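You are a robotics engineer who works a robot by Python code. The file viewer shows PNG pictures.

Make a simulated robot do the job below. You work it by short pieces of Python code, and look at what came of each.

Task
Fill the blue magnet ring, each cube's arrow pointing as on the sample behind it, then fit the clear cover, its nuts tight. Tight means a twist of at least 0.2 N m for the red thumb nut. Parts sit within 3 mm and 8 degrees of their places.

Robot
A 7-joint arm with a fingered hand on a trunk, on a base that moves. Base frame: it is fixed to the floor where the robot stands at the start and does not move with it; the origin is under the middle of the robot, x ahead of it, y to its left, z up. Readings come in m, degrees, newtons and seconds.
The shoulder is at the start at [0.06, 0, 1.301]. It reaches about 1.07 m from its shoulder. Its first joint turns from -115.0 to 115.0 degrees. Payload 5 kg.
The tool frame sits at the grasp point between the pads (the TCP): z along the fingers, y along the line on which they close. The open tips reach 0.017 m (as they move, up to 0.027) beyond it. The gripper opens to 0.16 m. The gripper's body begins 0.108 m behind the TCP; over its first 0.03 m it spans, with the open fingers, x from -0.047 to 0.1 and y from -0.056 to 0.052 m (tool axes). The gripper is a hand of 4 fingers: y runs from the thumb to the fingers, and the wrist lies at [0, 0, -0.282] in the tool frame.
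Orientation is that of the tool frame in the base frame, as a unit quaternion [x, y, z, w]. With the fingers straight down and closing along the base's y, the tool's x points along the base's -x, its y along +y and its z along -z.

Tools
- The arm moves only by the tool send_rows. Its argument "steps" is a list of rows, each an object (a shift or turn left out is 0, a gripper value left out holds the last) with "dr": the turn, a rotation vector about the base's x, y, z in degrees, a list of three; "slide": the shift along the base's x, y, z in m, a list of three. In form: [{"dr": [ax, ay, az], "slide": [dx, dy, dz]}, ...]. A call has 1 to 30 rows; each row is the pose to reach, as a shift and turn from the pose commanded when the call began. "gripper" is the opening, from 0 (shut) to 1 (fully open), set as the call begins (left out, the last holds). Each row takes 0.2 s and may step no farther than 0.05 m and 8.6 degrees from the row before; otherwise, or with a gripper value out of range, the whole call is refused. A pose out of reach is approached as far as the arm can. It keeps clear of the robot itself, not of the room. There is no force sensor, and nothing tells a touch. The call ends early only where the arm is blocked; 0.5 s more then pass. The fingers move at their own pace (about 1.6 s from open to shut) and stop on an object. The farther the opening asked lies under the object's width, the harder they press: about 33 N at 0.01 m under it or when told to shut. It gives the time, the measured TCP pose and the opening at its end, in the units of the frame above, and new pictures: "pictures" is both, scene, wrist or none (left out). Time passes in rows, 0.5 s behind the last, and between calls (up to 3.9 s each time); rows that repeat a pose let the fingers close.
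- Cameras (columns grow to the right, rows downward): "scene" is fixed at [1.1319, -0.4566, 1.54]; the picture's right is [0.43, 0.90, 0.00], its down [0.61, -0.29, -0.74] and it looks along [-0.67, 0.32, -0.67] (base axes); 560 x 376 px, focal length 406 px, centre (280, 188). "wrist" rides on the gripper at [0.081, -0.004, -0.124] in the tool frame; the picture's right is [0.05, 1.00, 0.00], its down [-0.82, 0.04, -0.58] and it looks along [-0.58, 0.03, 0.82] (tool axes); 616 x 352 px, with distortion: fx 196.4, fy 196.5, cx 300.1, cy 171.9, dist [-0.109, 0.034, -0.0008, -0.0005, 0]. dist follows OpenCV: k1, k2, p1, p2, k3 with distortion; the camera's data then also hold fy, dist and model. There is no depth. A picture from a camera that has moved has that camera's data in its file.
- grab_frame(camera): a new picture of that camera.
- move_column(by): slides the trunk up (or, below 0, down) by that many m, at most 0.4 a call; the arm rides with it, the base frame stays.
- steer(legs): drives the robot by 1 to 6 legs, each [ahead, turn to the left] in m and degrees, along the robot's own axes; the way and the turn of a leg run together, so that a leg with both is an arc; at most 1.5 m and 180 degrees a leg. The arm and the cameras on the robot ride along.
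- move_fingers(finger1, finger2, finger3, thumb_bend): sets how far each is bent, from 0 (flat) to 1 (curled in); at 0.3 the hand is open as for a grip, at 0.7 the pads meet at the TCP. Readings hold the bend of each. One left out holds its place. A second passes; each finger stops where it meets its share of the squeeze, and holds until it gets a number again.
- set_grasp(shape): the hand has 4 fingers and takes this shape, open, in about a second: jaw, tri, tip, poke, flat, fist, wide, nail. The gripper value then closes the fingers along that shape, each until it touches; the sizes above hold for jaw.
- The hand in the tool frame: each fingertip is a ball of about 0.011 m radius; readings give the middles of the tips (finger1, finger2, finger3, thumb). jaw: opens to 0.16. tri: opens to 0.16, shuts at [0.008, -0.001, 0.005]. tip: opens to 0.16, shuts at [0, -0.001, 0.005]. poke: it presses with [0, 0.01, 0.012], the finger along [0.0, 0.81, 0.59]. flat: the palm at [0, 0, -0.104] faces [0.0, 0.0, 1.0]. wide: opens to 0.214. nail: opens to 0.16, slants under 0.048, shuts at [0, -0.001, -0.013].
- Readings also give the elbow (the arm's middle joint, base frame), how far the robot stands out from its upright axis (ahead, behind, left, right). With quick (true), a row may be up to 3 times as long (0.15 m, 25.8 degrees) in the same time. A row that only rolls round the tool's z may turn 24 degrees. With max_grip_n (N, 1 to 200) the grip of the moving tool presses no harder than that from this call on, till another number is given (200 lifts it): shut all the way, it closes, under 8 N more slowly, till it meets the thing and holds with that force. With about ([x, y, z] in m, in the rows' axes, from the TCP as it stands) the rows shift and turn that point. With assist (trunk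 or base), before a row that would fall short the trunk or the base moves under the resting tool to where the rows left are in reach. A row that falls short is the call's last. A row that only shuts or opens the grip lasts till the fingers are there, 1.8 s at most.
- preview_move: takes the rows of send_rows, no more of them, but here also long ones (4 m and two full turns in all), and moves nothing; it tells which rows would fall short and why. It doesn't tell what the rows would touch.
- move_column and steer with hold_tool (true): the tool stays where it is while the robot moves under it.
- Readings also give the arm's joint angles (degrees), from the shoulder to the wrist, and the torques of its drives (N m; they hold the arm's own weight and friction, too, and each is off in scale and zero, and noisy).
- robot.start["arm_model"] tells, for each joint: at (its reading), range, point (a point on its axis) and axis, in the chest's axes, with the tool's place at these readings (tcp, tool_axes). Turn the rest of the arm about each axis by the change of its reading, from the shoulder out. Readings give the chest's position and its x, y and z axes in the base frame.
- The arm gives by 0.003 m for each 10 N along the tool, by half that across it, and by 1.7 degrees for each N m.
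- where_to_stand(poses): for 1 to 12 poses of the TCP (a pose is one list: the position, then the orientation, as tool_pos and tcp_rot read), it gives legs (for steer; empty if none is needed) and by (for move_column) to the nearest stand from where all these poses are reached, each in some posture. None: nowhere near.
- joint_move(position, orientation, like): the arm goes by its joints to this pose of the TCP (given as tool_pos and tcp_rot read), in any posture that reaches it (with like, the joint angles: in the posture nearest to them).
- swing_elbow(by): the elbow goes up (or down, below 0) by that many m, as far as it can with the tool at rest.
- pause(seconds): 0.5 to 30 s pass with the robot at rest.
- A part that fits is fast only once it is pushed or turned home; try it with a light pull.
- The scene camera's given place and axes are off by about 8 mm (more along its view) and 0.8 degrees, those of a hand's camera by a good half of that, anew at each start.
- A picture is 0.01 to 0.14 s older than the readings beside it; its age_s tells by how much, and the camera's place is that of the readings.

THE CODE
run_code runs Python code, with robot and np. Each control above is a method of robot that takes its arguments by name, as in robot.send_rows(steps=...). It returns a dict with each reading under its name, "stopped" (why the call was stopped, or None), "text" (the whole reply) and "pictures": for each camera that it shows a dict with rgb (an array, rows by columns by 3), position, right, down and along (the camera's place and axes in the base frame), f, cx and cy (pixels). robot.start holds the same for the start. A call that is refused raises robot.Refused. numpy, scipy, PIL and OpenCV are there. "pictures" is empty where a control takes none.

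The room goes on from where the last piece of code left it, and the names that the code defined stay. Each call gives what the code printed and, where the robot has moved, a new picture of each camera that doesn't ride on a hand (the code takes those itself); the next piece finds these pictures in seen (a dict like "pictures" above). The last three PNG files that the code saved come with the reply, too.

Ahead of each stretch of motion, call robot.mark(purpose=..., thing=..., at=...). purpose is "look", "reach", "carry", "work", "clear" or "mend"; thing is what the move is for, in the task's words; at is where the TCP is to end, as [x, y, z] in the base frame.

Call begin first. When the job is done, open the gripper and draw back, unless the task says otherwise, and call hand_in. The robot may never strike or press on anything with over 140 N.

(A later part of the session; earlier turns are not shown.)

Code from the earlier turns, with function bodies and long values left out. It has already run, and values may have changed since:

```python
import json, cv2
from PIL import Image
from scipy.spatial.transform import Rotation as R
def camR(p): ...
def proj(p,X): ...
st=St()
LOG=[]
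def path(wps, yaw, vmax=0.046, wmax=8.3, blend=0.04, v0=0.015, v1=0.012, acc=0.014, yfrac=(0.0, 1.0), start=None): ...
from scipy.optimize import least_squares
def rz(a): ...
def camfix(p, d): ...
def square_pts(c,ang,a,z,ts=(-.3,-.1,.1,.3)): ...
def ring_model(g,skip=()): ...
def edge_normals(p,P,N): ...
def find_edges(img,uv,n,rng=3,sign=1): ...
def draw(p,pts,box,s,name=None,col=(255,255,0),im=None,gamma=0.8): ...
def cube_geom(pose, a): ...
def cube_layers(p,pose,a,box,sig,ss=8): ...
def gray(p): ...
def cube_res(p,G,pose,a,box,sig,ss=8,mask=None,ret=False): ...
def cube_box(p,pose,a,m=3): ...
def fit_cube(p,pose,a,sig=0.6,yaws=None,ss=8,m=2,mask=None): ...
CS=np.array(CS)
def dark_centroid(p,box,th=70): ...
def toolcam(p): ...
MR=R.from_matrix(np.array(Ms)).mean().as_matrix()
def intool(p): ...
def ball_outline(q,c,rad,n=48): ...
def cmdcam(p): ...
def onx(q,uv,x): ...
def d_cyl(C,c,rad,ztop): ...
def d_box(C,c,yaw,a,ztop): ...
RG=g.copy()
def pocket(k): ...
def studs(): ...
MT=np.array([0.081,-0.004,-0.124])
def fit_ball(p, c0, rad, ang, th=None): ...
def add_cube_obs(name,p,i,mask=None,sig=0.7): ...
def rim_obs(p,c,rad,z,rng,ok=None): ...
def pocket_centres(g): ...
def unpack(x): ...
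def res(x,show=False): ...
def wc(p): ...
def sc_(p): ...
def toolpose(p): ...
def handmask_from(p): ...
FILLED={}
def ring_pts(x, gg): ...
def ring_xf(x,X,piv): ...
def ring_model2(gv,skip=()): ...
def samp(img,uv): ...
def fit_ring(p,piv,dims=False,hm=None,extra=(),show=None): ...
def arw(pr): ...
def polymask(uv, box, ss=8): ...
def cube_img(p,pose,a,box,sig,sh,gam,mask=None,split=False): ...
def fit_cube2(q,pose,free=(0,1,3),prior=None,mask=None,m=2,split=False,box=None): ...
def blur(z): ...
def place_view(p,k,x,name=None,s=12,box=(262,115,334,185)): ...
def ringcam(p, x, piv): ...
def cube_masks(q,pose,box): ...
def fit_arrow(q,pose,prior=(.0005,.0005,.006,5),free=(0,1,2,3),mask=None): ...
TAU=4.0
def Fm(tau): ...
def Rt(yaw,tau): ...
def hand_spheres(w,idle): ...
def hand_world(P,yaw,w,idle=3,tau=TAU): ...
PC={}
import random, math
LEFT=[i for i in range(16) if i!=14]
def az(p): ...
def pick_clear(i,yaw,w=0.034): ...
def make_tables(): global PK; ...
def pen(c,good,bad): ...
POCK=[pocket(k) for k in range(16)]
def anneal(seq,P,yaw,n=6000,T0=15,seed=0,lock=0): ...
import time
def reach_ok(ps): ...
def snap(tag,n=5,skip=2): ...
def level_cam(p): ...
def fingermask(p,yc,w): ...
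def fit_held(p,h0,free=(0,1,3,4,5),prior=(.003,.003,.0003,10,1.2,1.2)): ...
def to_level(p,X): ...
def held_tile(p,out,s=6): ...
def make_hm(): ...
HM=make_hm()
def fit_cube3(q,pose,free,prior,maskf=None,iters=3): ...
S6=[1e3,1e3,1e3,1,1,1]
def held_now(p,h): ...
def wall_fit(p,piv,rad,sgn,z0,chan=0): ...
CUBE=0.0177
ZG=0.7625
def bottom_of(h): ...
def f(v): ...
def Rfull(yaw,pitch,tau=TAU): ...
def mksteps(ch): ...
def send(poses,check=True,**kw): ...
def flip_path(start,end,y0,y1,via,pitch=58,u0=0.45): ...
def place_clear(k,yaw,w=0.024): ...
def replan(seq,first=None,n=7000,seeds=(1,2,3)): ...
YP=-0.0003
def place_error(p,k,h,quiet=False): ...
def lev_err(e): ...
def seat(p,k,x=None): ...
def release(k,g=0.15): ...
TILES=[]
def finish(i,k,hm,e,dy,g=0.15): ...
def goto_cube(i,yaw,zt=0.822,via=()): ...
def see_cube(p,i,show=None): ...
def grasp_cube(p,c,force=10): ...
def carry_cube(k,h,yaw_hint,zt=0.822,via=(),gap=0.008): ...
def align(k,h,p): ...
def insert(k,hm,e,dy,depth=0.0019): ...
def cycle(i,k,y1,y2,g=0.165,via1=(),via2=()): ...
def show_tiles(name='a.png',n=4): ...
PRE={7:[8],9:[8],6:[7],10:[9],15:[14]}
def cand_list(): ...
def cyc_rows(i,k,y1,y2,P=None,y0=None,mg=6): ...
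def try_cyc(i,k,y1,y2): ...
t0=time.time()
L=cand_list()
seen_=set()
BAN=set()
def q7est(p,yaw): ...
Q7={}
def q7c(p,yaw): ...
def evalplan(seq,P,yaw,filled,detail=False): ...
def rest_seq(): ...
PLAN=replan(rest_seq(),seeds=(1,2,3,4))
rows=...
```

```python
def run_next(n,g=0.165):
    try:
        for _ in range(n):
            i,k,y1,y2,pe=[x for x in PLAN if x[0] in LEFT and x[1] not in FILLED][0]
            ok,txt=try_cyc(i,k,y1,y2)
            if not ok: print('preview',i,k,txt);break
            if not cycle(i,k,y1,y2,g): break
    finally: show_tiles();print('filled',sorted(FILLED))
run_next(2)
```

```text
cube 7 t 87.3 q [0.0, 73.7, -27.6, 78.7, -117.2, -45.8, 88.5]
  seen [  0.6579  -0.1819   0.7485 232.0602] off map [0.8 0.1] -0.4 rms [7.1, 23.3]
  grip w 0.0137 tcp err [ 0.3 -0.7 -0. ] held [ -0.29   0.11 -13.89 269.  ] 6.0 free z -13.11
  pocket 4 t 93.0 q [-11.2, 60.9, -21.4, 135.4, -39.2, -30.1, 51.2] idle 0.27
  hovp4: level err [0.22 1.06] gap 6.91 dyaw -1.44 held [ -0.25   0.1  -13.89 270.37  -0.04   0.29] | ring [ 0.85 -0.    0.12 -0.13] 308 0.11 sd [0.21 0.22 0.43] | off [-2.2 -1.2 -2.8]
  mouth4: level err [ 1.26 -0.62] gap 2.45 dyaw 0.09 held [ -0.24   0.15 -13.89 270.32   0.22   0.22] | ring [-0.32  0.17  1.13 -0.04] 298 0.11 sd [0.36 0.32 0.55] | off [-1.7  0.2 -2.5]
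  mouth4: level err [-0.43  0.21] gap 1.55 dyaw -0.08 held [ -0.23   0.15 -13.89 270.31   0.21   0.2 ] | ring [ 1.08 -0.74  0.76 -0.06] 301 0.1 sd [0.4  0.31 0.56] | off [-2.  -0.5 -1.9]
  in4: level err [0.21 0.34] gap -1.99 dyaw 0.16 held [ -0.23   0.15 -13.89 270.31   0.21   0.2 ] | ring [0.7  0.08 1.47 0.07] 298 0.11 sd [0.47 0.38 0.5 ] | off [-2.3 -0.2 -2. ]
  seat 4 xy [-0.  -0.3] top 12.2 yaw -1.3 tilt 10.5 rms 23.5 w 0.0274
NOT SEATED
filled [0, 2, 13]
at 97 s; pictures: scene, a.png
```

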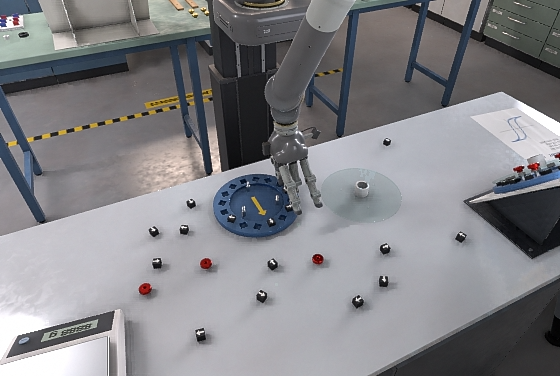

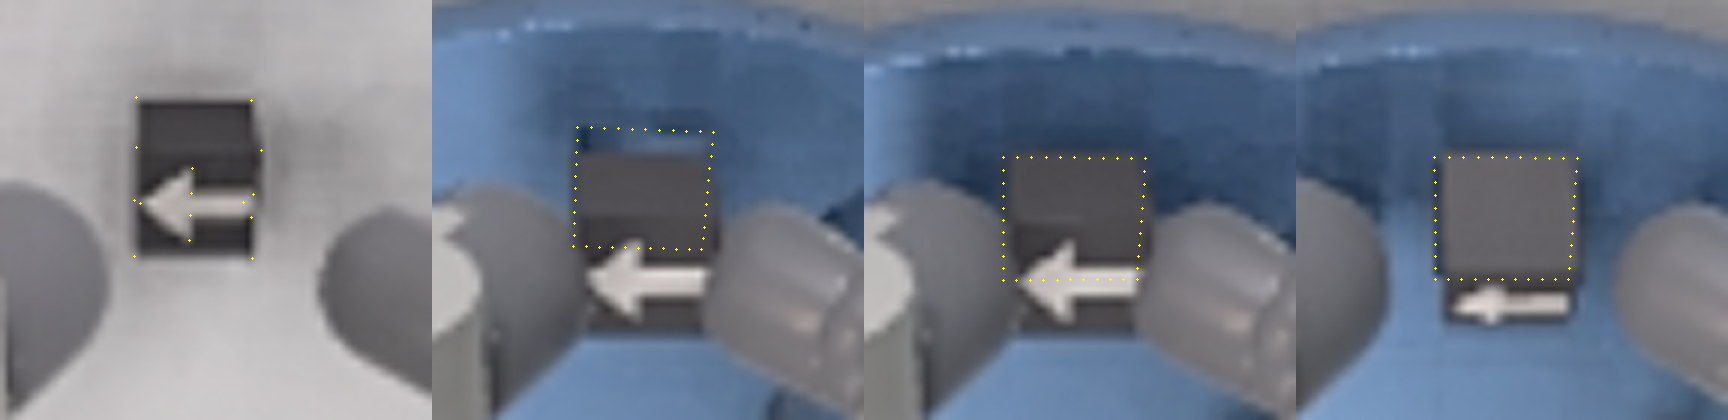

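```python
ZB=0.7392
def ring_model2(gv,skip=()):
    cx,cy,z,yaw,rp,a,Ro,Ri=gv;c=np.array([cx,cy]);P=[];N=[];T=[]
    for k in range(16):
        if k in skip: continue
        p,n=square_pts(c+rz(yaw+22.5*k)@[rp,0],yaw+45*k,a,z,ts=np.linspace(-.36,.36,7));P+=p;N+=n;T+=[k]*len(p)
    for t in np.arange(0,360,1.5):
        n=rz(t)@[1,0]
        for rad,zz,tt in ((Ro,z,16),(Ri,z,17),(Ro,ZB,18),(Ro,z,19)): P.append(np.r_[c+n*rad,zz]);N.append(np.r_[n,0]);T.append(tt)
    return np.array(P),np.array(N),np.array(T)
def fit_ring(p,piv,dims=False,hm=None,extra=(),show=None,use=(18,),zprior=True):
    q=wc(p);I=p['rgb'];B=I[...,2];x=np.zeros(6);gv=RG.copy();occ=(HM if hm is None else hm).copy()
    for pose in list(FILLED.values())+list(extra):
        V=cube_geom(pose,CUBE)[0];V[:,2]=np.maximum(V[:,2],RG[2])
        if ((V-q['position'])@q['along']).min()<0.03: continue
        uv=proj(q,V)
        if np.abs(uv).max()<2000:
            m=np.zeros_like(occ);cv2.fillConvexPoly(m,cv2.convexHull(np.round(uv).astype(np.int32)),1);occ|=cv2.dilate(m,np.ones((9,9),np.uint8))
    P0_,N,T=ring_model2(gv,FILLED);x0=np.array([.7,.5,.2,.07,0,0]);sg=np.array([2,2,1.0,.3,.12,.12])
    if zprior: sg[2]=0.4
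    x=x0.copy()
    for it in range(4):
        P=ring_xf(x,P0_,piv)
        cz=(P-q['position'])@camR(q);front=(cz[:,2]>0.03)&(np.hypot(cz[:,0],cz[:,1])<1.7*cz[:,2])
        uv,n=edge_normals(q,P,N);uv[~front]=-50;rng=4 if it==0 else (2 if it==1 else 1.3)
        e,w=find_edges(B,uv,n,rng,1);o16=(T==16)|(T==18)
        for tt,img,sn in ((16,I[...,0],1),(18,I[...,0]-0.6*B,1),(19,B,-1)):
            s_=T==tt;e[s_],w[s_]=find_edges(img,uv[s_],n[s_],rng,sn)
        top=e+n*np.where(o16,-2.5,2.)[:,None];oth=e-n*np.where(o16,-2.5,2.)[:,None]
        blue=lambda z:(samp(B,z)>1.22*samp(I[...,0],z)+3)
        v=P-q['position'];face=np.sum(v*N,1)/np.linalg.norm(v,axis=1)
        ok=(w>4)&blue(top)&(samp(occ*1.,e)<.01)&np.where(o16,~blue(oth),blue(oth))
        ok&=np.where(T==16,face>0.02,True)&np.where(T>=18,face<-0.15,True)&((T<18)|np.isin(T,use))
        wt=np.minimum(w/20,1)*np.where(T>=16,0.6,1)/np.maximum(1,np.linalg.norm(P-piv,axis=1)/0.07)
        def f(y):
            rr=np.sum((proj(q,ring_xf(y,P0_[ok],piv))-e[ok])*n[ok],1)*wt[ok]/0.4
            return np.r_[rr,(y-x0)/sg]
        o=least_squares(f,x,loss='soft_l1');x=o.x
    sd=np.sqrt(np.diag(np.linalg.inv(o.jac.T@o.jac)))
    rs=np.sum((proj(q,ring_xf(x,P0_,piv))-e)*n,1);p['res']={tt:(int((ok&(T==tt)).sum()),round(float(np.mean(rs[ok&(T==tt)])),2)) for tt in (16,17,18,19) if (ok&(T==tt)).any()}
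    if show: draw(p,uv[ok],(100,40,500,290),3.5,show,col=(255,255,0))
    return x,gv,sd,int(ok.sum()),float(np.std(o.fun[:-6])*0.4)
for p in LOG:
    k={'hovp13':13,'mouth13':13,'hovp4':4,'mouth4':4,'in4':4,'rel4':4,'in0':0}.get(p['tag'])
    if k is None: continue
    F_=dict(FILLED);FILLED.pop(k,None)
    for use in ((),(18,),(18,19)):
        x,_,sd,n,rms=fit_ring(p,np.r_[pocket(k),RG[2]],use=use,show='a.png' if p['tag']=='in4' else None);print(p['tag'],use,np.round(x,2),np.round(sd[:3],2),n,p['res'])
    FILLED.update(F_)
pr=LOG[-1];x=fit_ring(pr,np.r_[pocket(4),RG[2]])[0];q=level_cam(pr)
out,rms=fit_cube3(q,[0.001,0,-0.016,270,0,40],(0,1,2,3,4,5),[.003,.003,.002,5,5,20],lambda pose:fingermask(pr,-0.001,0.025));print(out*S6,rms,to_level(pr,np.r_[pocket(4),RG[2]]+x[:3]*1e-3))
held_tile(pr,out,10);Image.fromarray(held_tile(pr,out,10)).save('b.png');print(cube_geom(out,0.018)[0])
```

```text
hovp13 () [ 0.3   1.11  0.55  0.02  0.07 -0.01] [0.1  0.12 0.23] 387 {16: (83, -0.02), 17: (104, 0.05)}
hovp13 (18,) [ 0.3   1.12  0.54  0.02  0.07 -0.01] [0.1  0.11 0.22] 426 {16: (83, -0.02), 17: (105, 0.04), 18: (38, -0.01)}
hovp13 (18, 19) [ 0.31  1.08  0.57  0.03  0.08 -0.02] [0.1  0.11 0.22] 452 {16: (83, -0.01), 17: (105, 0.05), 18: (37, 0.02), 19: (27, -0.15)}
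mouth13 () [-0.05  1.52  0.35  0.06 -0.02 -0.07] [0.11 0.13 0.2 ] 376 {16: (79, -0.13), 17: (110, 0.14)}
mouth13 (18,) [-0.02  1.47  0.39  0.06 -0.02 -0.08] [0.1  0.12 0.2 ] 416 {16: (80, -0.12), 17: (109, 0.14), 18: (40, -0.13)}
mouth13 (18, 19) [ 0.01  1.4   0.42  0.05 -0.01 -0.08] [0.1  0.11 0.2 ] 439 {16: (80, -0.09), 17: (107, 0.14), 18: (40, -0.05), 19: (25, -0.43)}
in0 () [-0.51 -0.28  0.21  0.09 -0.01  0.16] [0.06 0.07 0.13] 429 {16: (104, -0.13), 17: (122, -0.0)}
in0 (18,) [-0.51 -0.28  0.21  0.09 -0.01  0.16] [0.06 0.07 0.13] 429 {16: (104, -0.13), 17: (122, -0.0)}
in0 (18, 19) [-0.51 -0.28  0.21  0.09 -0.01  0.16] [0.06 0.07 0.13] 429 {16: (104, -0.13), 17: (122, -0.0)}
hovp4 () [ 0.82  0.04  0.22 -0.12 -0.06  0.08] [0.2  0.2  0.28] 309 {16: (67, -0.04), 17: (93, 0.05)}
hovp4 (18,) [ 0.84 -0.24  0.16 -0.1  -0.04  0.1 ] [0.19 0.13 0.27] 349 {16: (67, -0.08), 17: (94, 0.06), 18: (42, 0.12)}
hovp4 (18, 19) [ 0.88 -0.2   0.08 -0.11 -0.08  0.1 ] [0.19 0.12 0.29] 373 {16: (67, -0.06), 17: (94, 0.05), 18: (42, 0.18), 19: (22, -0.21)}
mouth4 () [-0.34  0.11  0.99 -0.03 -0.19  0.03] [0.34 0.31 0.54] 300 {16: (64, -0.07), 17: (95, 0.09)}
mouth4 (18,) [-0.21 -0.    0.89 -0.06 -0.21  0.05] [0.29 0.17 0.51] 343 {16: (63, -0.07), 17: (95, 0.09), 18: (43, -0.01)}
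mouth4 (18, 19) [-0.15 -0.01  0.57 -0.08 -0.32  0.05] [0.29 0.15 0.44] 364 {16: (62, -0.02), 17: (95, 0.07), 18: (43, 0.08), 19: (22, -0.34)}
mouth4 () [ 1.04 -0.8   0.7  -0.04 -0.23  0.05] [0.37 0.3  0.49] 301 {16: (66, -0.01), 17: (95, 0.11)}
mouth4 (18,) [ 1.26 -1.05  0.62 -0.1  -0.21  0.09] [0.34 0.16 0.45] 344 {16: (66, -0.04), 17: (96, 0.1), 18: (42, 0.05)}
mouth4 (18, 19) [ 1.31 -1.02  0.39 -0.11 -0.3   0.08] [0.31 0.14 0.37] 364 {16: (66, -0.01), 17: (95, 0.1), 18: (42, 0.15), 19: (22, -0.28)}
in4 () [ 0.83 -0.04  1.31  0.04 -0.1  -0.03] [0.42 0.37 0.45] 297 {16: (62, -0.06), 17: (99, 0.08)}
in4 (18,) [ 0.98 -0.12  1.27 -0.   -0.09 -0.01] [0.34 0.17 0.43] 340 {16: (62, -0.07), 17: (99, 0.08), 18: (43, 0.0)}
in4 (18, 19) [ 1.03 -0.1   1.03 -0.01 -0.19 -0.01] [0.34 0.17 0.51] 358 {16: (62, -0.03), 17: (99, 0.06), 18: (43, 0.09), 19: (18, -0.3)}
rel4 () [ 0.58  1.06  0.55  0.05 -0.58 -0.07] [0.49 0.36 0.46] 299 {16: (62, 0.19), 17: (98, -0.0)}
rel4 (18,) [ 1.27 -0.16  1.29 -0.14 -0.11  0.02] [0.43 0.17 0.46] 335 {16: (62, -0.05), 17: (97, 0.07), 18: (43, 0.02)}
rel4 (18, 19) [ 1.25 -0.15  1.11 -0.13 -0.18  0.02] [0.41 0.17 0.52] 349 {16: (62, -0.03), 17: (97, 0.07), 18: (43, 0.08), 19: (14, -0.34)}
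[  1.3406   0.3526 -17.0568 270.7207  -0.5229  35.1324] 9.342571003670722 [ 0.0004  0.0009 -0.0213]
[[ 0.014  -0.0085 -0.0149]
 [ 0.0138  0.0095 -0.0149]
 [-0.001   0.0093 -0.0045]
 [-0.0007 -0.0087 -0.0045]
 [ 0.0036 -0.0086 -0.0296]
 [ 0.0034  0.0094 -0.0296]
 [-0.0113  0.0092 -0.0192]
 [-0.0111 -0.0088 -0.0192]]
at 97 s; pictures: a.png, b.png
```

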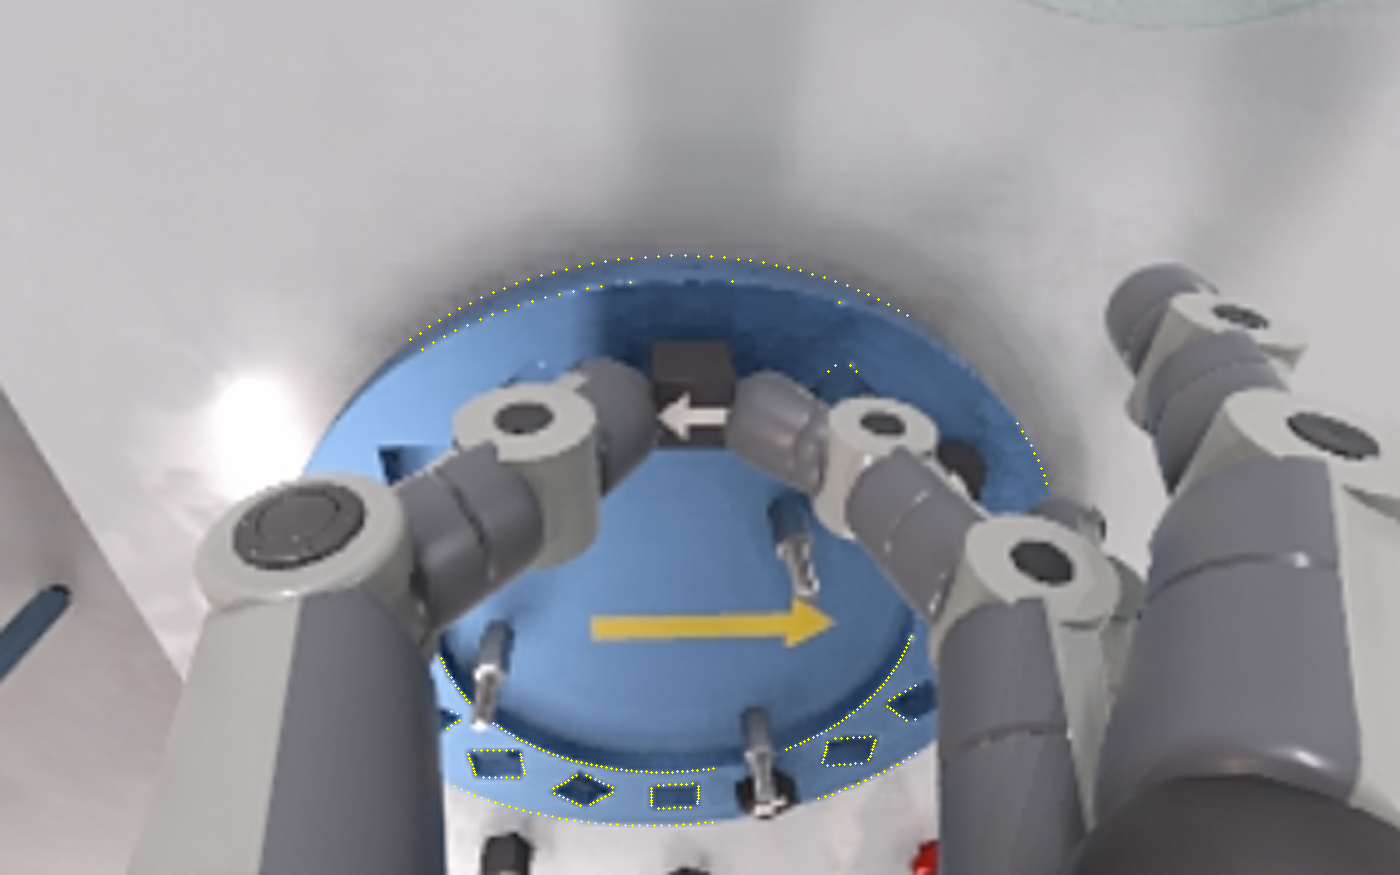

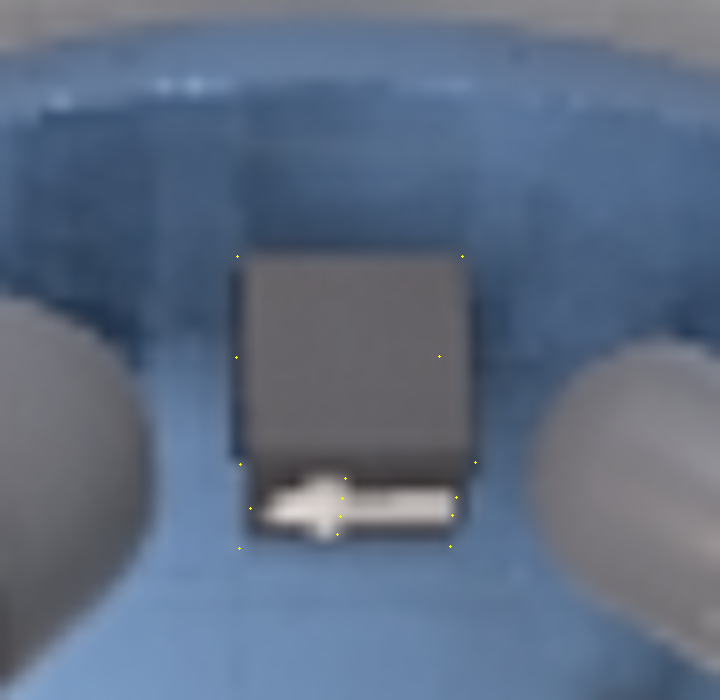

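```python
ZT=0.7400;ZC=0.749;CS[:,2]=ZC
robot.mark(purpose='mend',thing='magnet cube tipped in its pocket',at=[0.365,-0.005,0.767])
t1=st.P+[0,0,-0.0021]+np.r_[rz(st.yaw)@[0,0.0005],0];yy=st.yaw
send([(t1,yy)]);r=send([(t1,yy)],check=False,gripper=0.04,max_grip_n=10);print(r['width'])
assert 0.012<r['width']<0.0185
end=np.array([0.365,-0.008,0.776])
ps=path([t1+[0,0,0.022],np.r_[end[:2],t1[2]+0.022],end],yy,blend=0.012,v0=0.006,v1=0.005,acc=0.007)
n=len(ps);ps=[(p_,y_,TAU,-12*np.clip((j-1)/(n-3),0,1)) for j,(p_,y_) in enumerate(ps)]
send(ps);p=snap('tipheld',5,3)
q=level_cam(p);out,rms=fit_cube3(q,[0.0013,0,-0.0148,270,0,35],(0,1,2,3,4,5),[.002,.002,.001,5,5,8],lambda pose:fingermask(p,-0.0003,0.014));print(out*S6,rms)
V=cube_geom(out,0.018)[0]@R.from_euler('y',-12,degrees=True).as_matrix().T;Pz=(p['position']-camR(p)@MR.T@MT)[2];print(Pz,Pz+V[:,2].min()-ZT)
Image.fromarray(held_tile(p,out,10)).save('b.png')
```

```text
0.0153
[  0.12     0.4837 -14.6407 270.5548   0.8907  35.1473] 6.353171144116381
0.7748609014239916 0.008583123937345172
at 101 s; pictures: scene, b.png
```

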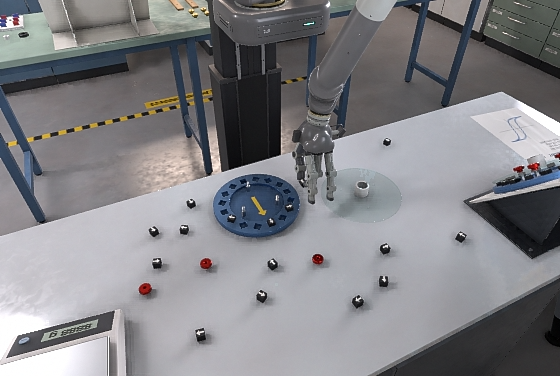

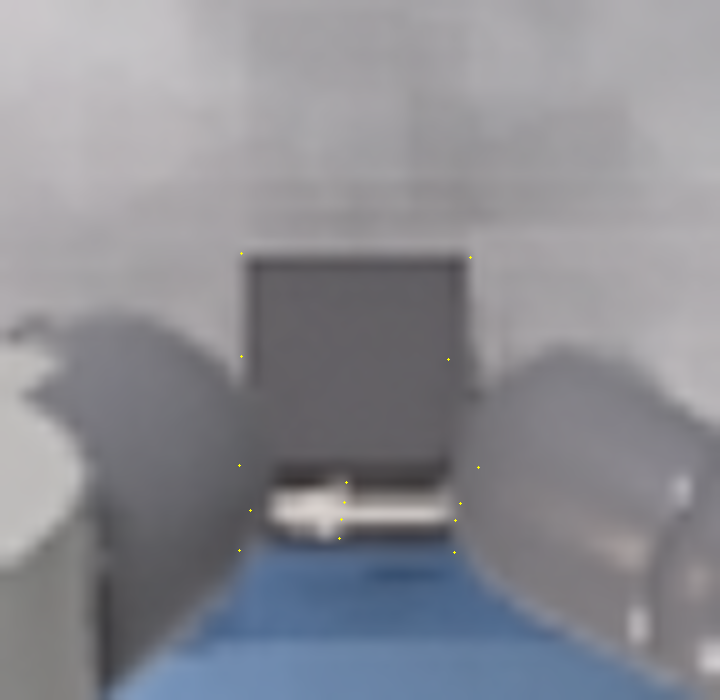

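```python
import inspect
def robust(r,c=1.0): return np.sign(r)*np.sqrt(2*c*c*(np.sqrt(1+(r/c)**2)-1))
def fit_ring(p,piv,hm=None,extra=(),show=None,use=(18,)):
    q=wc(p);I=p['rgb'];B=I[...,2];occ=(HM if hm is None else hm).copy()
    for pose in list(FILLED.values())+list(extra):
        V=cube_geom(pose,CUBE)[0];V[:,2]=np.maximum(V[:,2],RG[2])
        if ((V-q['position'])@q['along']).min()<0.03: continue
        uv=proj(q,V)
        if np.abs(uv).max()<2000:
            m=np.zeros_like(occ);cv2.fillConvexPoly(m,cv2.convexHull(np.round(uv).astype(np.int32)),1);occ|=cv2.dilate(m,np.ones((9,9),np.uint8))
    P0_,N,T=ring_model2(RG,FILLED);x0=np.array([.7,.5,.2,.07,0,0]);sg=np.array([2,2,0.55,.3,.15,.15]);x=x0.copy()
    for it in range(4):
        P=ring_xf(x,P0_,piv)
        cz=(P-q['position'])@camR(q);front=(cz[:,2]>0.03)&(np.hypot(cz[:,0],cz[:,1])<1.7*cz[:,2])
        uv,n=edge_normals(q,P,N);uv[~front]=-50;rng=4 if it==0 else (2 if it==1 else 1.3)
        e,w=find_edges(B,uv,n,rng,1);o16=(T==16)|(T==18)
        for tt,img,sn in ((16,I[...,0],1),(18,I[...,0]-0.6*B,1)):
            s_=T==tt;e[s_],w[s_]=find_edges(img,uv[s_],n[s_],rng,sn)
        top=e+n*np.where(o16,-2.5,2.)[:,None];oth=e-n*np.where(o16,-2.5,2.)[:,None]
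        blue=lambda z:(samp(B,z)>1.22*samp(I[...,0],z)+3)
        v=P-q['position'];face=np.sum(v*N,1)/np.linalg.norm(v,axis=1)
        ok=(w>4)&blue(top)&(samp(occ*1.,e)<.01)&np.where(o16,~blue(oth),blue(oth))
        ok&=np.where(T==16,face>0.02,True)&np.where(T>=18,face<-0.15,True)&((T<18)|np.isin(T,use))
        wt=np.minimum(w/20,1)*np.where(T>=16,0.6,1)/np.maximum(1,np.linalg.norm(P-piv,axis=1)/0.10)
        def f(y):
            rr=np.sum((proj(q,ring_xf(y,P0_[ok],piv))-e[ok])*n[ok],1)*wt[ok]/0.4
            return np.r_[robust(rr),(y-x0)/sg]
        o=least_squares(f,x);x=o.x
    sd=np.sqrt(np.diag(np.linalg.inv(o.jac.T@o.jac)))
    if show: draw(p,uv[ok],(100,40,500,290),3.5,show,col=(255,255,0))
    return x,RG,sd,int(ok.sum()),float(np.std(o.fun[:-6])*0.4)
def grasp_cube(p,c,force=10):
    P,y,M=toolpose(p);rel=90*np.round((c[3]-y)/90);yt=c[3]-rel
    offz=0.5*(P[2]-0.0002-st.P[2])+0.5*(-0.0017)
    tgt=np.r_[c[:2]-rz(yt)@[0,YP],ZG];cmd=tgt+(st.P-P);cmd[2]=ZG-offz;cy=yt+(st.yaw-y);z0=st.P[2]
    ps=[(np.r_[st.P[:2]*.05+cmd[:2]*.95,z0*.8+cmd[2]*.2],cy),(np.r_[cmd[:2],z0*.45+cmd[2]*.55],cy),(np.r_[cmd[:2],z0*.12+cmd[2]*.88],cy),(cmd,cy)]
    if z0-cmd[2]<0.012: ps=ps[1::2]
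    send(ps,**({'gripper':0.175} if st.g<0.155 else {}));r=send([(cmd,cy)],check=False,gripper=0.04,max_grip_n=force)
    p2=snap('grip');P2,y2,M2=toolpose(p2)
    zk=ZC-(0.5*(P2[2]-0.0002)+0.5*ZG)
    h,rms=fit_held(p2,[0,YP,zk,rel%360,0,0],(0,1,3));hz,_=fit_held(p2,h,(0,1,2,3),(.003,.003,.003,10,1,1))
    h[2]=0.6*zk+0.4*hz[2];h,rms=fit_held(p2,h,(0,1,3))
    print('  grip w',r['width'],'tcp err',np.round((P2-tgt)*1e3,1),'held',np.round(h*S6,2)[:4],round(rms,1),'kin z %.2f free z %.2f'%(zk*1e3,hz[2]*1e3))
    assert 0.012<r['width']<0.0185 and rms<16
    return p2,h
def finish(i,k,hm,e,dy,g=0.15):
    p,e,dy=insert(k,hm,e,dy,depth=0.0032);TILES.append(place_view(p,k,p['x'],s=6,box=(262,112,334,182)))
    print('  q2 torque',LOG[-2]['read']['joint torques'][1],'->',p['read']['joint torques'][1])
    if e[2]<0.0019: print('NOT ENTERED');return False
    p,ok,x=release(k,g);TILES.append(place_view(p,k,x,s=6,box=(262,112,334,182)))
    if ok:
        FILLED[k]=np.r_[pocket(k),RG[2]+0.001,RG[3]+45*k]
        if i in LEFT: LEFT.remove(i)
    else: print('NOT SEATED')
    return ok
t1=st.P+[0,0,-0.0084];yy=st.yaw
send([(st.P+[0,0,-0.005],yy),(t1,yy)]);send([(t1,yy)],check=False,gripper=0.18);st.g=0.18
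t2=t1+[0,0,0.004];send([(t2,yy,TAU,-6),(t2,yy,TAU,0)])
p=snap('hov7b',5,4);CS[7]=np.r_[t1[:2],ZC,(yy+270)%360]
try:
    q=wc(p);c,rms=fit_cube3(q,np.r_[toolpose(p)[0][:2],ZC,CS[7][3]],(0,1,3),[.01,.01,1,30,1,1],lambda pose:fingermask(p,-0.001,0.027),iters=4);print(c,rms,toolpose(p)[0])
    V,A=cube_geom(c,CUBE);TILES.append(draw(p,np.r_[proj(q,V),proj(q,A)],(262,112,334,182),6,gamma=0.7));assert rms<12
    p2,h=grasp_cube(p,c);p3=carry_cube(4,h,271,zt=0.797);p4,hm,e,dy=align(4,h,p3);TILES.append(place_view(p3,4,p3['x'],s=6,box=(262,112,334,182)))
    if lev_err(e)<0.0009: finish(7,4,hm,e,dy,0.165);st.g=0.165
finally: show_tiles()
```

```text
[  0.3647  -0.0093   0.749  181.3225   0.       0.    ] 7.994845097227342 [ 0.3643 -0.0085  0.7704]
  grip w 0.0165 tcp err [0.6 0.6 0.1] held [  0.42  -0.65 -13.58 268.46] 7.9 kin z -13.47 free z -13.74
  pocket 4 t 107.9 q [-12.2, 61.0, -22.1, 135.7, -38.8, -31.0, 51.1] idle 0.27
  hovp4: level err [0.6  1.25] gap 7.73 dyaw -0.41 held [  0.31  -0.57 -13.58 268.66   0.63   0.42] | ring [0.55 0.86 0.67 0.04] 345 0.13 sd [0.21 0.13 0.3 ] | off [-2.7 -1.  -2. ]
  mouth4: level err [ 0.18 -1.  ] gap 3.48 dyaw 0.05 held [  0.3   -0.52 -13.58 268.72   1.12   0.32] | ring [ 2.21  0.04  1.15 -0.11] 332 0.15 sd [0.27 0.14 0.31] | off [-1.9 -0.7 -0.7]
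  mouth4: level err [0.68 0.15] gap -0.14 dyaw 0.17 held [  0.3   -0.55 -13.58 268.72   0.88   0.36] | ring [ 0.4  -0.56  0.71  0.06] 331 0.13 sd [0.32 0.14 0.32] | off [-2.1 -0.1 -1.7]
  in4: level err [0.37 0.11] gap -2.18 dyaw 0.22 held [  0.3   -0.55 -13.58 268.72   0.88   0.36] | ring [0.92 0.81 0.37 0.1 ] 330 0.13 sd [0.32 0.14 0.31] | off [-2.2  0.1 -0.7]
  q2 torque -25.38 -> -23.58
  seat 4 xy [-0.3 -0.2] top 9.3 yaw 0.4 tilt 3.2 rms 7.4 w 0.0267
at 112 s; pictures: scene, a.png
```

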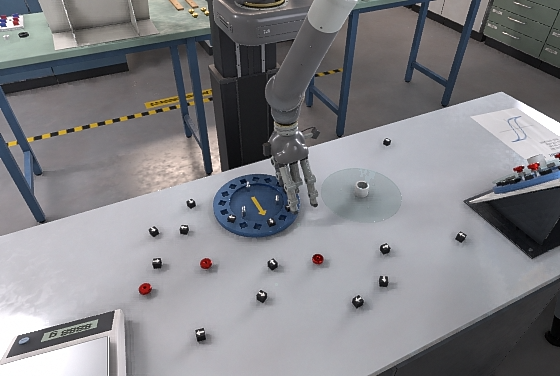

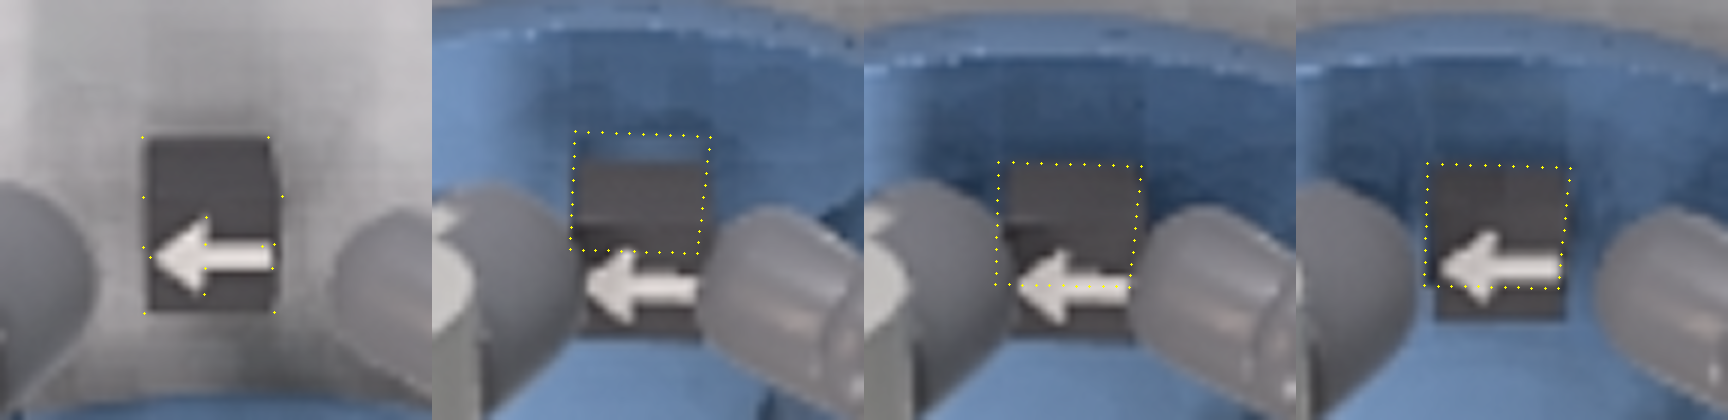

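```python
ZG=0.7633
def finish(i,k,hm,e,dy,g=0.15):
    p,e,dy=insert(k,hm,e,dy,depth=0.0032);TILES.append(place_view(p,k,p['x'],s=6,box=(262,112,334,182)))
    print('  q2 torque',LOG[-2]['read']['joint torques'][1],'->',p['read']['joint torques'][1])
    if e[2]<0.0017: print('NOT ENTERED');return False
    p,ok,x=release(k,g);TILES.append(place_view(p,k,x,s=6,box=(262,112,334,182)))
    if ok:
        FILLED[k]=np.r_[pocket(k),RG[2]+0.001,RG[3]+45*k]
        if i in LEFT: LEFT.remove(i)
    else: print('NOT SEATED')
    return ok
OFFR=np.array([-0.0018,-0.001,-0.0017])
run_next(1)
```

```text
cube 13 t 114.7 q [-61.5, 56.7, -3.3, 121.2, -16.5, -0.4, 58.6]
  seen [ 0.2862  0.3436  0.749  17.6253] off map [-1.3  0.1] -0.4 rms [8.0, 26.0]
  grip w 0.0165 tcp err [0.7 0.6 0.2] held [  0.52  -0.44 -14.93  89.53] 6.4 kin z -14.28 free z -15.90
  pocket 14 t 121.8 q [26.6, 57.7, -2.6, 114.9, -12.2, 6.6, 69.1] idle 0.22
  hovp14: level err [ 2.44 -1.13] gap 9.30 dyaw -0.71 held [  0.36  -0.49 -14.93  89.93  -0.44   1.29] | ring [ 0.03  0.8  -0.09 -0.02] 456 0.18 sd [0.08 0.08 0.15] | off [ 0.4 -2.4 -0.4]
  mouth14: level err [-0.31  0.33] gap 1.13 dyaw 0.62 held [  0.42  -0.42 -14.93  89.61  -0.21   1.  ] | ring [-0.    1.39  0.9   0.03] 454 0.17 sd [0.08 0.08 0.14] | off [ 0.2 -1.9 -1.5]
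  in14: level err [-0.22  0.15] gap -3.57 dyaw 0.58 held [  0.42  -0.42 -14.93  89.61  -0.21   1.  ] | ring [1.44 1.62 0.25 0.09] 446 0.17 sd [0.08 0.08 0.14] | off [ 0.  -1.8 -1.9]
  q2 torque -30.77 -> -30.87
  seat 14 xy [-0.  0.] top 9.3 yaw -0.6 tilt 5.6 rms 7.4 w 0.024
filled [0, 2, 4, 13, 14]
at 125 s; pictures: scene, a.png
```

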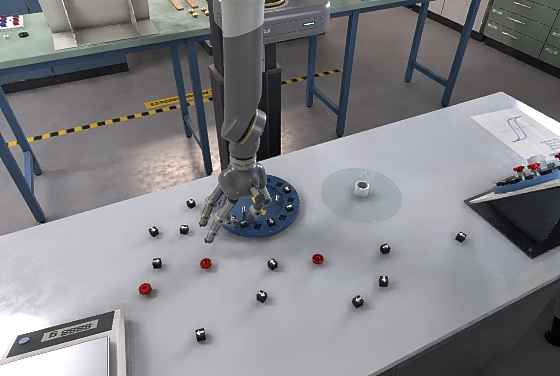

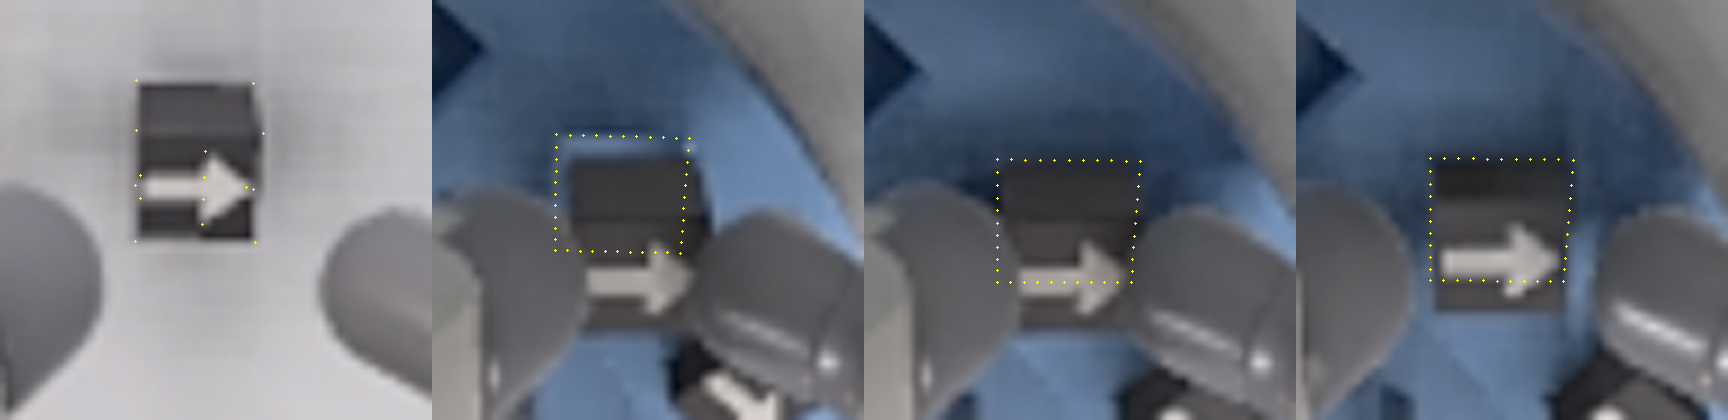

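```python
run_next(2)
```

```text
cube 0 t 127.1 q [49.7, 56.4, -3.5, 122.8, -26.4, -3.7, 47.7]
  seen [ 0.2968 -0.3298  0.749  20.6201] off map [-0.6  1. ] 1.6 rms [9.8, 33.0]
  grip w 0.0158 tcp err [0.7 0.6 0.5] held [  0.21  -0.79 -14.81 179.73] 8.7 kin z -14.46 free z -15.33
  pocket 8 t 131.8 q [25.0, 58.3, -7.6, 140.3, -3.5, -23.6, 74.5] idle 0.27
  hovp8: level err [ 0.67 -0.67] gap 8.51 dyaw -0.49 held [  0.07  -0.05 -14.81 180.08   0.2    0.81] | ring [-0.09  0.71  0.77  0.03] 372 0.21 sd [0.04 0.06 0.11] | off [-1.3 -1.1 -1.2]
  mouth8: level err [-0.59 -0.2 ] gap 2.01 dyaw -0.52 held [  0.35  -0.08 -14.81 180.61   0.02   0.14] | ring [-0.02 -0.26  1.83  0.18] 362 0.2 sd [0.04 0.06 0.11] | off [-1.5 -1.4 -1.4]
  in8: level err [-0.01  0.61] gap -3.28 dyaw 0.01 held [  0.35  -0.08 -14.81 180.61   0.02   0.14] | ring [-0.78  0.6   0.56  0.06] 334 0.21 sd [0.04 0.06 0.11] | off [-1.4 -0.7 -1.5]
  q2 torque -24.14 -> -25.06
  seat 8 xy [0.1 0.5] top 9.6 yaw -0.5 tilt 4.2 rms 7.4 w 0.0262
cube 6 t 138.5 q [41.1, 67.0, 23.2, 93.8, -55.4, 29.8, -7.2]
  seen [  0.5862  -0.2127   0.749  192.8071] off map [1.6 1. ] 1.1 rms [7.8, 26.7]
  grip w 0.0139 tcp err [-2.6 -0.9  0.4] held [  0.37   0.91 -14.71 269.62] 8.5 kin z -14.39 free z -15.20
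  pocket 11 t 143.7 q [35.0, 56.8, -6.8, 127.6, -32.1, -10.9, 42.1] idle 0.27
  hovp11: level err [-0.59  0.83] gap 7.46 dyaw 0.47 held [  0.24   0.92 -14.71 269.05   0.67   0.7 ] | ring [0.61 1.72 0.39 0.15] 268 0.17 sd [0.09 0.08 0.16] | off [-2.9 -1.  -2.2]
  mouth11: level err [ 0.61 -0.84] gap 2.87 dyaw 0.22 held [  0.24   0.98 -14.71 269.33   1.01   0.74] | ring [0.91 0.29 0.97 0.23] 264 0.19 sd [0.1  0.08 0.16] | off [-1.9 -1.1 -1.6]
  mouth11: level err [ 0.45 -0.06] gap 1.58 dyaw 0.31 held [  0.21   0.95 -14.71 269.25   0.94   0.88] | ring [1.35 1.02 1.13 0.18] 263 0.18 sd [0.1  0.08 0.16] | off [-1.7 -0.9 -0.9]
  in11: level err [ 0.44 -0.2 ] gap -3.24 dyaw -0.22 held [  0.21   0.95 -14.71 269.25   0.94   0.88] | ring [0.96 0.35 1.27 0.12] 264 0.19 sd [0.09 0.08 0.15] | off [-1.3 -0.7 -0.9]
  q2 torque -26.88 -> -26.99
  seat 11 xy [-0.   0.3] top 10.3 yaw -0.5 tilt 3.3 rms 10.2 w 0.0273
filled [0, 2, 4, 8, 11, 13, 14]
at 148 s; pictures: scene, a.png
```

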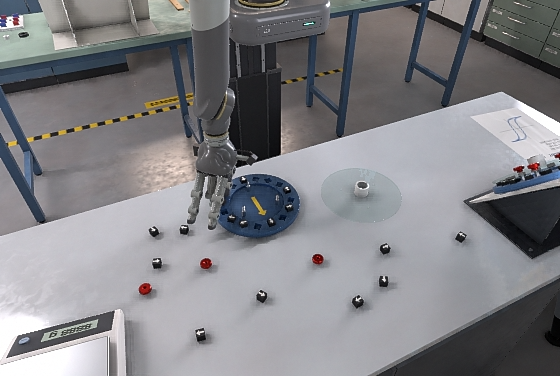

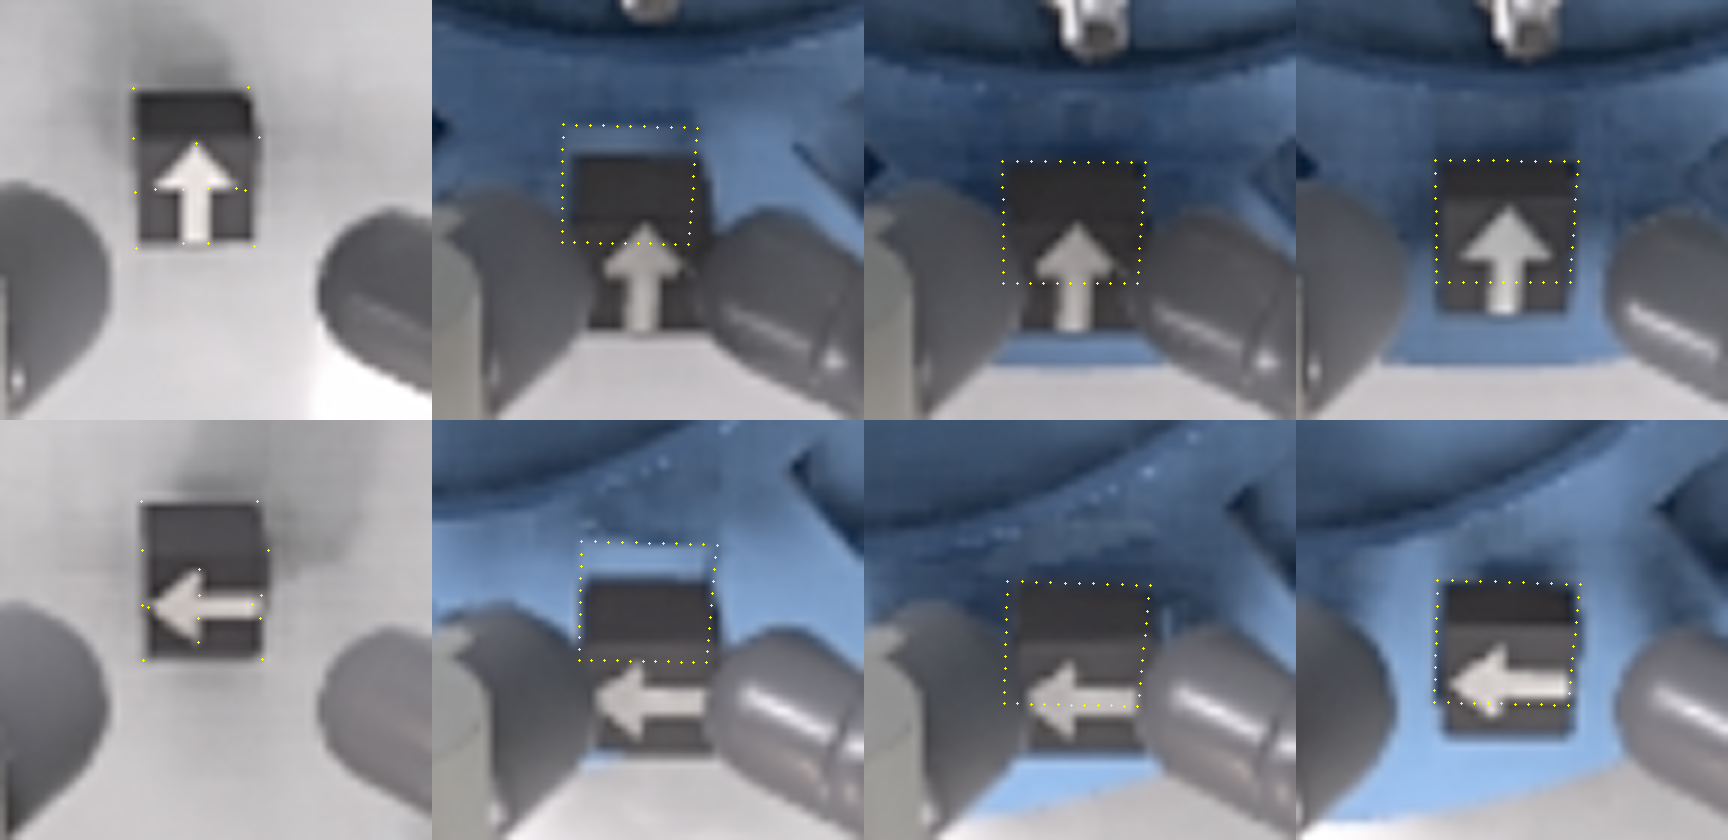

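```python
st.branch=0
def q7est(p,yaw): return 10-(yaw-az(p)-293)
PLAN=replan(rest_seq(),n=5000,seeds=(1,2,3))
def run_next(n):
    try:
        for _ in range(n):
            i,k,y1,y2,pe=[x for x in PLAN if x[0] in LEFT and x[1] not in FILLED][0]
            ok,txt=try_cyc(i,k,y1,y2)
            if not ok: print('preview',i,k,txt);break
            s,nb=PC[k,int(round((y2-RG[3])%360))%360];near=min(nb[j%16] for j in (k-1,k+1) if j%16 in FILLED) if any(j%16 in FILLED for j in (k-1,k+1)) else 1
            if not cycle(i,k,y1,y2,0.165 if near>0.005 and s>0.007 else 0.142): break
    finally: show_tiles();print('filled',sorted(FILLED))
rows=cyc_rows(*PLAN[0][:4])+cyc_rows(*PLAN[1][:4],P=POCK[PLAN[0][1]],y0=PLAN[0][3])+cyc_rows(*PLAN[2][:4],P=POCK[PLAN[1][1]],y0=PLAN[1][3]);print(robot.preview_move(steps=mksteps(rows))['text'][:200])
```

```text
276.3 [(1, 9, 198, 226, 12), (8, 7, 212, 136, 7), (4, 10, 163, 181, 20), (2, 6, 148, 181, 9), (12, 3, 197, 136, 9), (11, 15, 186, 226, 0), (5, 5, 262, 226, 9), (10, 1, 240, 316, 0), (9, 12, 269, 361, 0)]
every row is in reach
fingertips at the last pose, as now bent (base frame): [[0.337, -0.355, 0.799], [0.306, -0.257, 0.772], [0.277, -0.352, 0.795], [0.305, -0.207, 0.771]]
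at 148 s; pictures: scene
```

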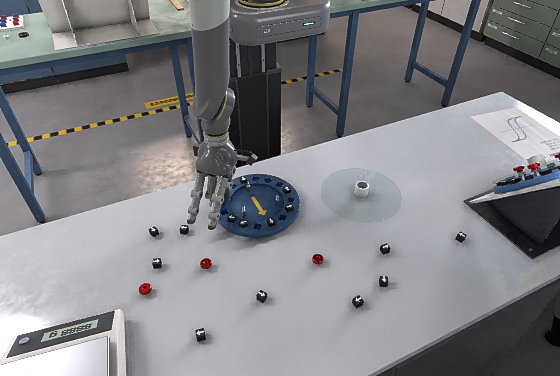

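```python
def pen(c,good,bad): return 0 if c>=good else (200 if c<bad else 60*((good-c)/(good-bad))**2)
PLAN=replan(rest_seq(),n=5000,seeds=(1,2,3))
rows=cyc_rows(*PLAN[0][:4])+cyc_rows(*PLAN[1][:4],P=POCK[PLAN[0][1]],y0=PLAN[0][3])+cyc_rows(*PLAN[2][:4],P=POCK[PLAN[1][1]],y0=PLAN[1][3]);print(robot.preview_move(steps=mksteps(rows))['text'][:200])
for i,k,y1,y2,pe in PLAN:
    s,nb=PC[k,int(round((y2-RG[3])%360))%360];print(i,k,round(y2),round(s*1e3,1),round(nb[(k-1)%16]*1e3,1),round(nb[(k+1)%16]*1e3,1))
```

```text
376.2 [(1, 7, 198, 136, 20), (4, 5, 163, 316, 20), (10, 6, 240, 181, 21), (12, 3, 197, 136, 36), (11, 15, 186, 226, 0), (5, 9, 262, 406, 20), (2, 12, 418, 361, 0), (8, 1, 302, 316, 0), (9, 10, 359, 361, 23)]
every row is in reach
fingertips at the last pose, as now bent (base frame): [[0.335, -0.221, 0.799], [0.303, -0.122, 0.772], [0.275, -0.217, 0.795], [0.302, -0.072, 0.771]]
1 7 136 34.5 -6.3 1.7
4 5 316 35.4 1.7 -6.3
10 6 181 9.8 6.0 1.7
12 3 136 5.6 16.3 7.8
11 15 226 30.6 17.4 6.0
5 9 406 34.5 1.7 -6.3
2 12 361 11.6 17.4 17.4
8 1 316 30.6 6.0 17.4
9 10 361 9.8 1.7 6.0
at 148 s; pictures: scene
```

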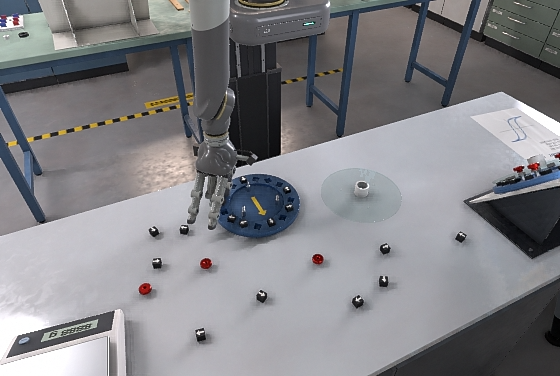

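```python
run_next(2)
```

```text
cube 1 t 150.0 q [63.2, 62.0, 9.1, 100.3, -36.6, 19.6, 38.5]
  seen [ 0.3563 -0.4461  0.749  20.5772] off map [-1.2  1.2] 3.0 rms [7.3, 30.2]
  grip w 0.0147 tcp err [ 1.2 -0.7 -0.7] held [  0.62   0.47 -14.61 180.28] 7.6 kin z -13.83 free z -15.80
  pocket 7 t 155.7 q [25.2, 57.9, -0.5, 140.0, 15.6, -19.3, 103.2] idle 0.28
  hovp7: level err [0.43 1.16] gap 7.40 dyaw -0.51 held [  0.5    0.45 -14.61 180.58  -0.54   0.21] | ring [-0.13  0.77  0.64  0.08] 305 0.19 sd [0.07 0.07 0.13] | off [-0.9 -0.6 -2.3]
  mouth7: level err [ 0.32 -0.45] gap 2.81 dyaw 0.49 held [  0.5    0.48 -14.61 180.12  -0.39   0.21] | ring [0.18 2.79 1.82 0.18] 292 0.2 sd [0.07 0.07 0.13] | off [-0.9 -1.2 -1.7]
  in7: level err [ 0.5  -0.82] gap -2.07 dyaw 0.52 held [  0.5    0.48 -14.61 180.12  -0.39   0.21] | ring [-0.14  0.35 -0.03  0.25] 295 0.18 sd [0.07 0.07 0.12] | off [-1.1 -2.  -0.6]
  q2 torque -23.82 -> -22.91
  seat 7 xy [ 0.  -0.4] top 1.6 yaw 0.4 tilt 8.5 rms 5.8 w 0.0211
NOT SEATED
filled [0, 2, 4, 8, 11, 13, 14]
at 159 s; pictures: scene, a.png
```

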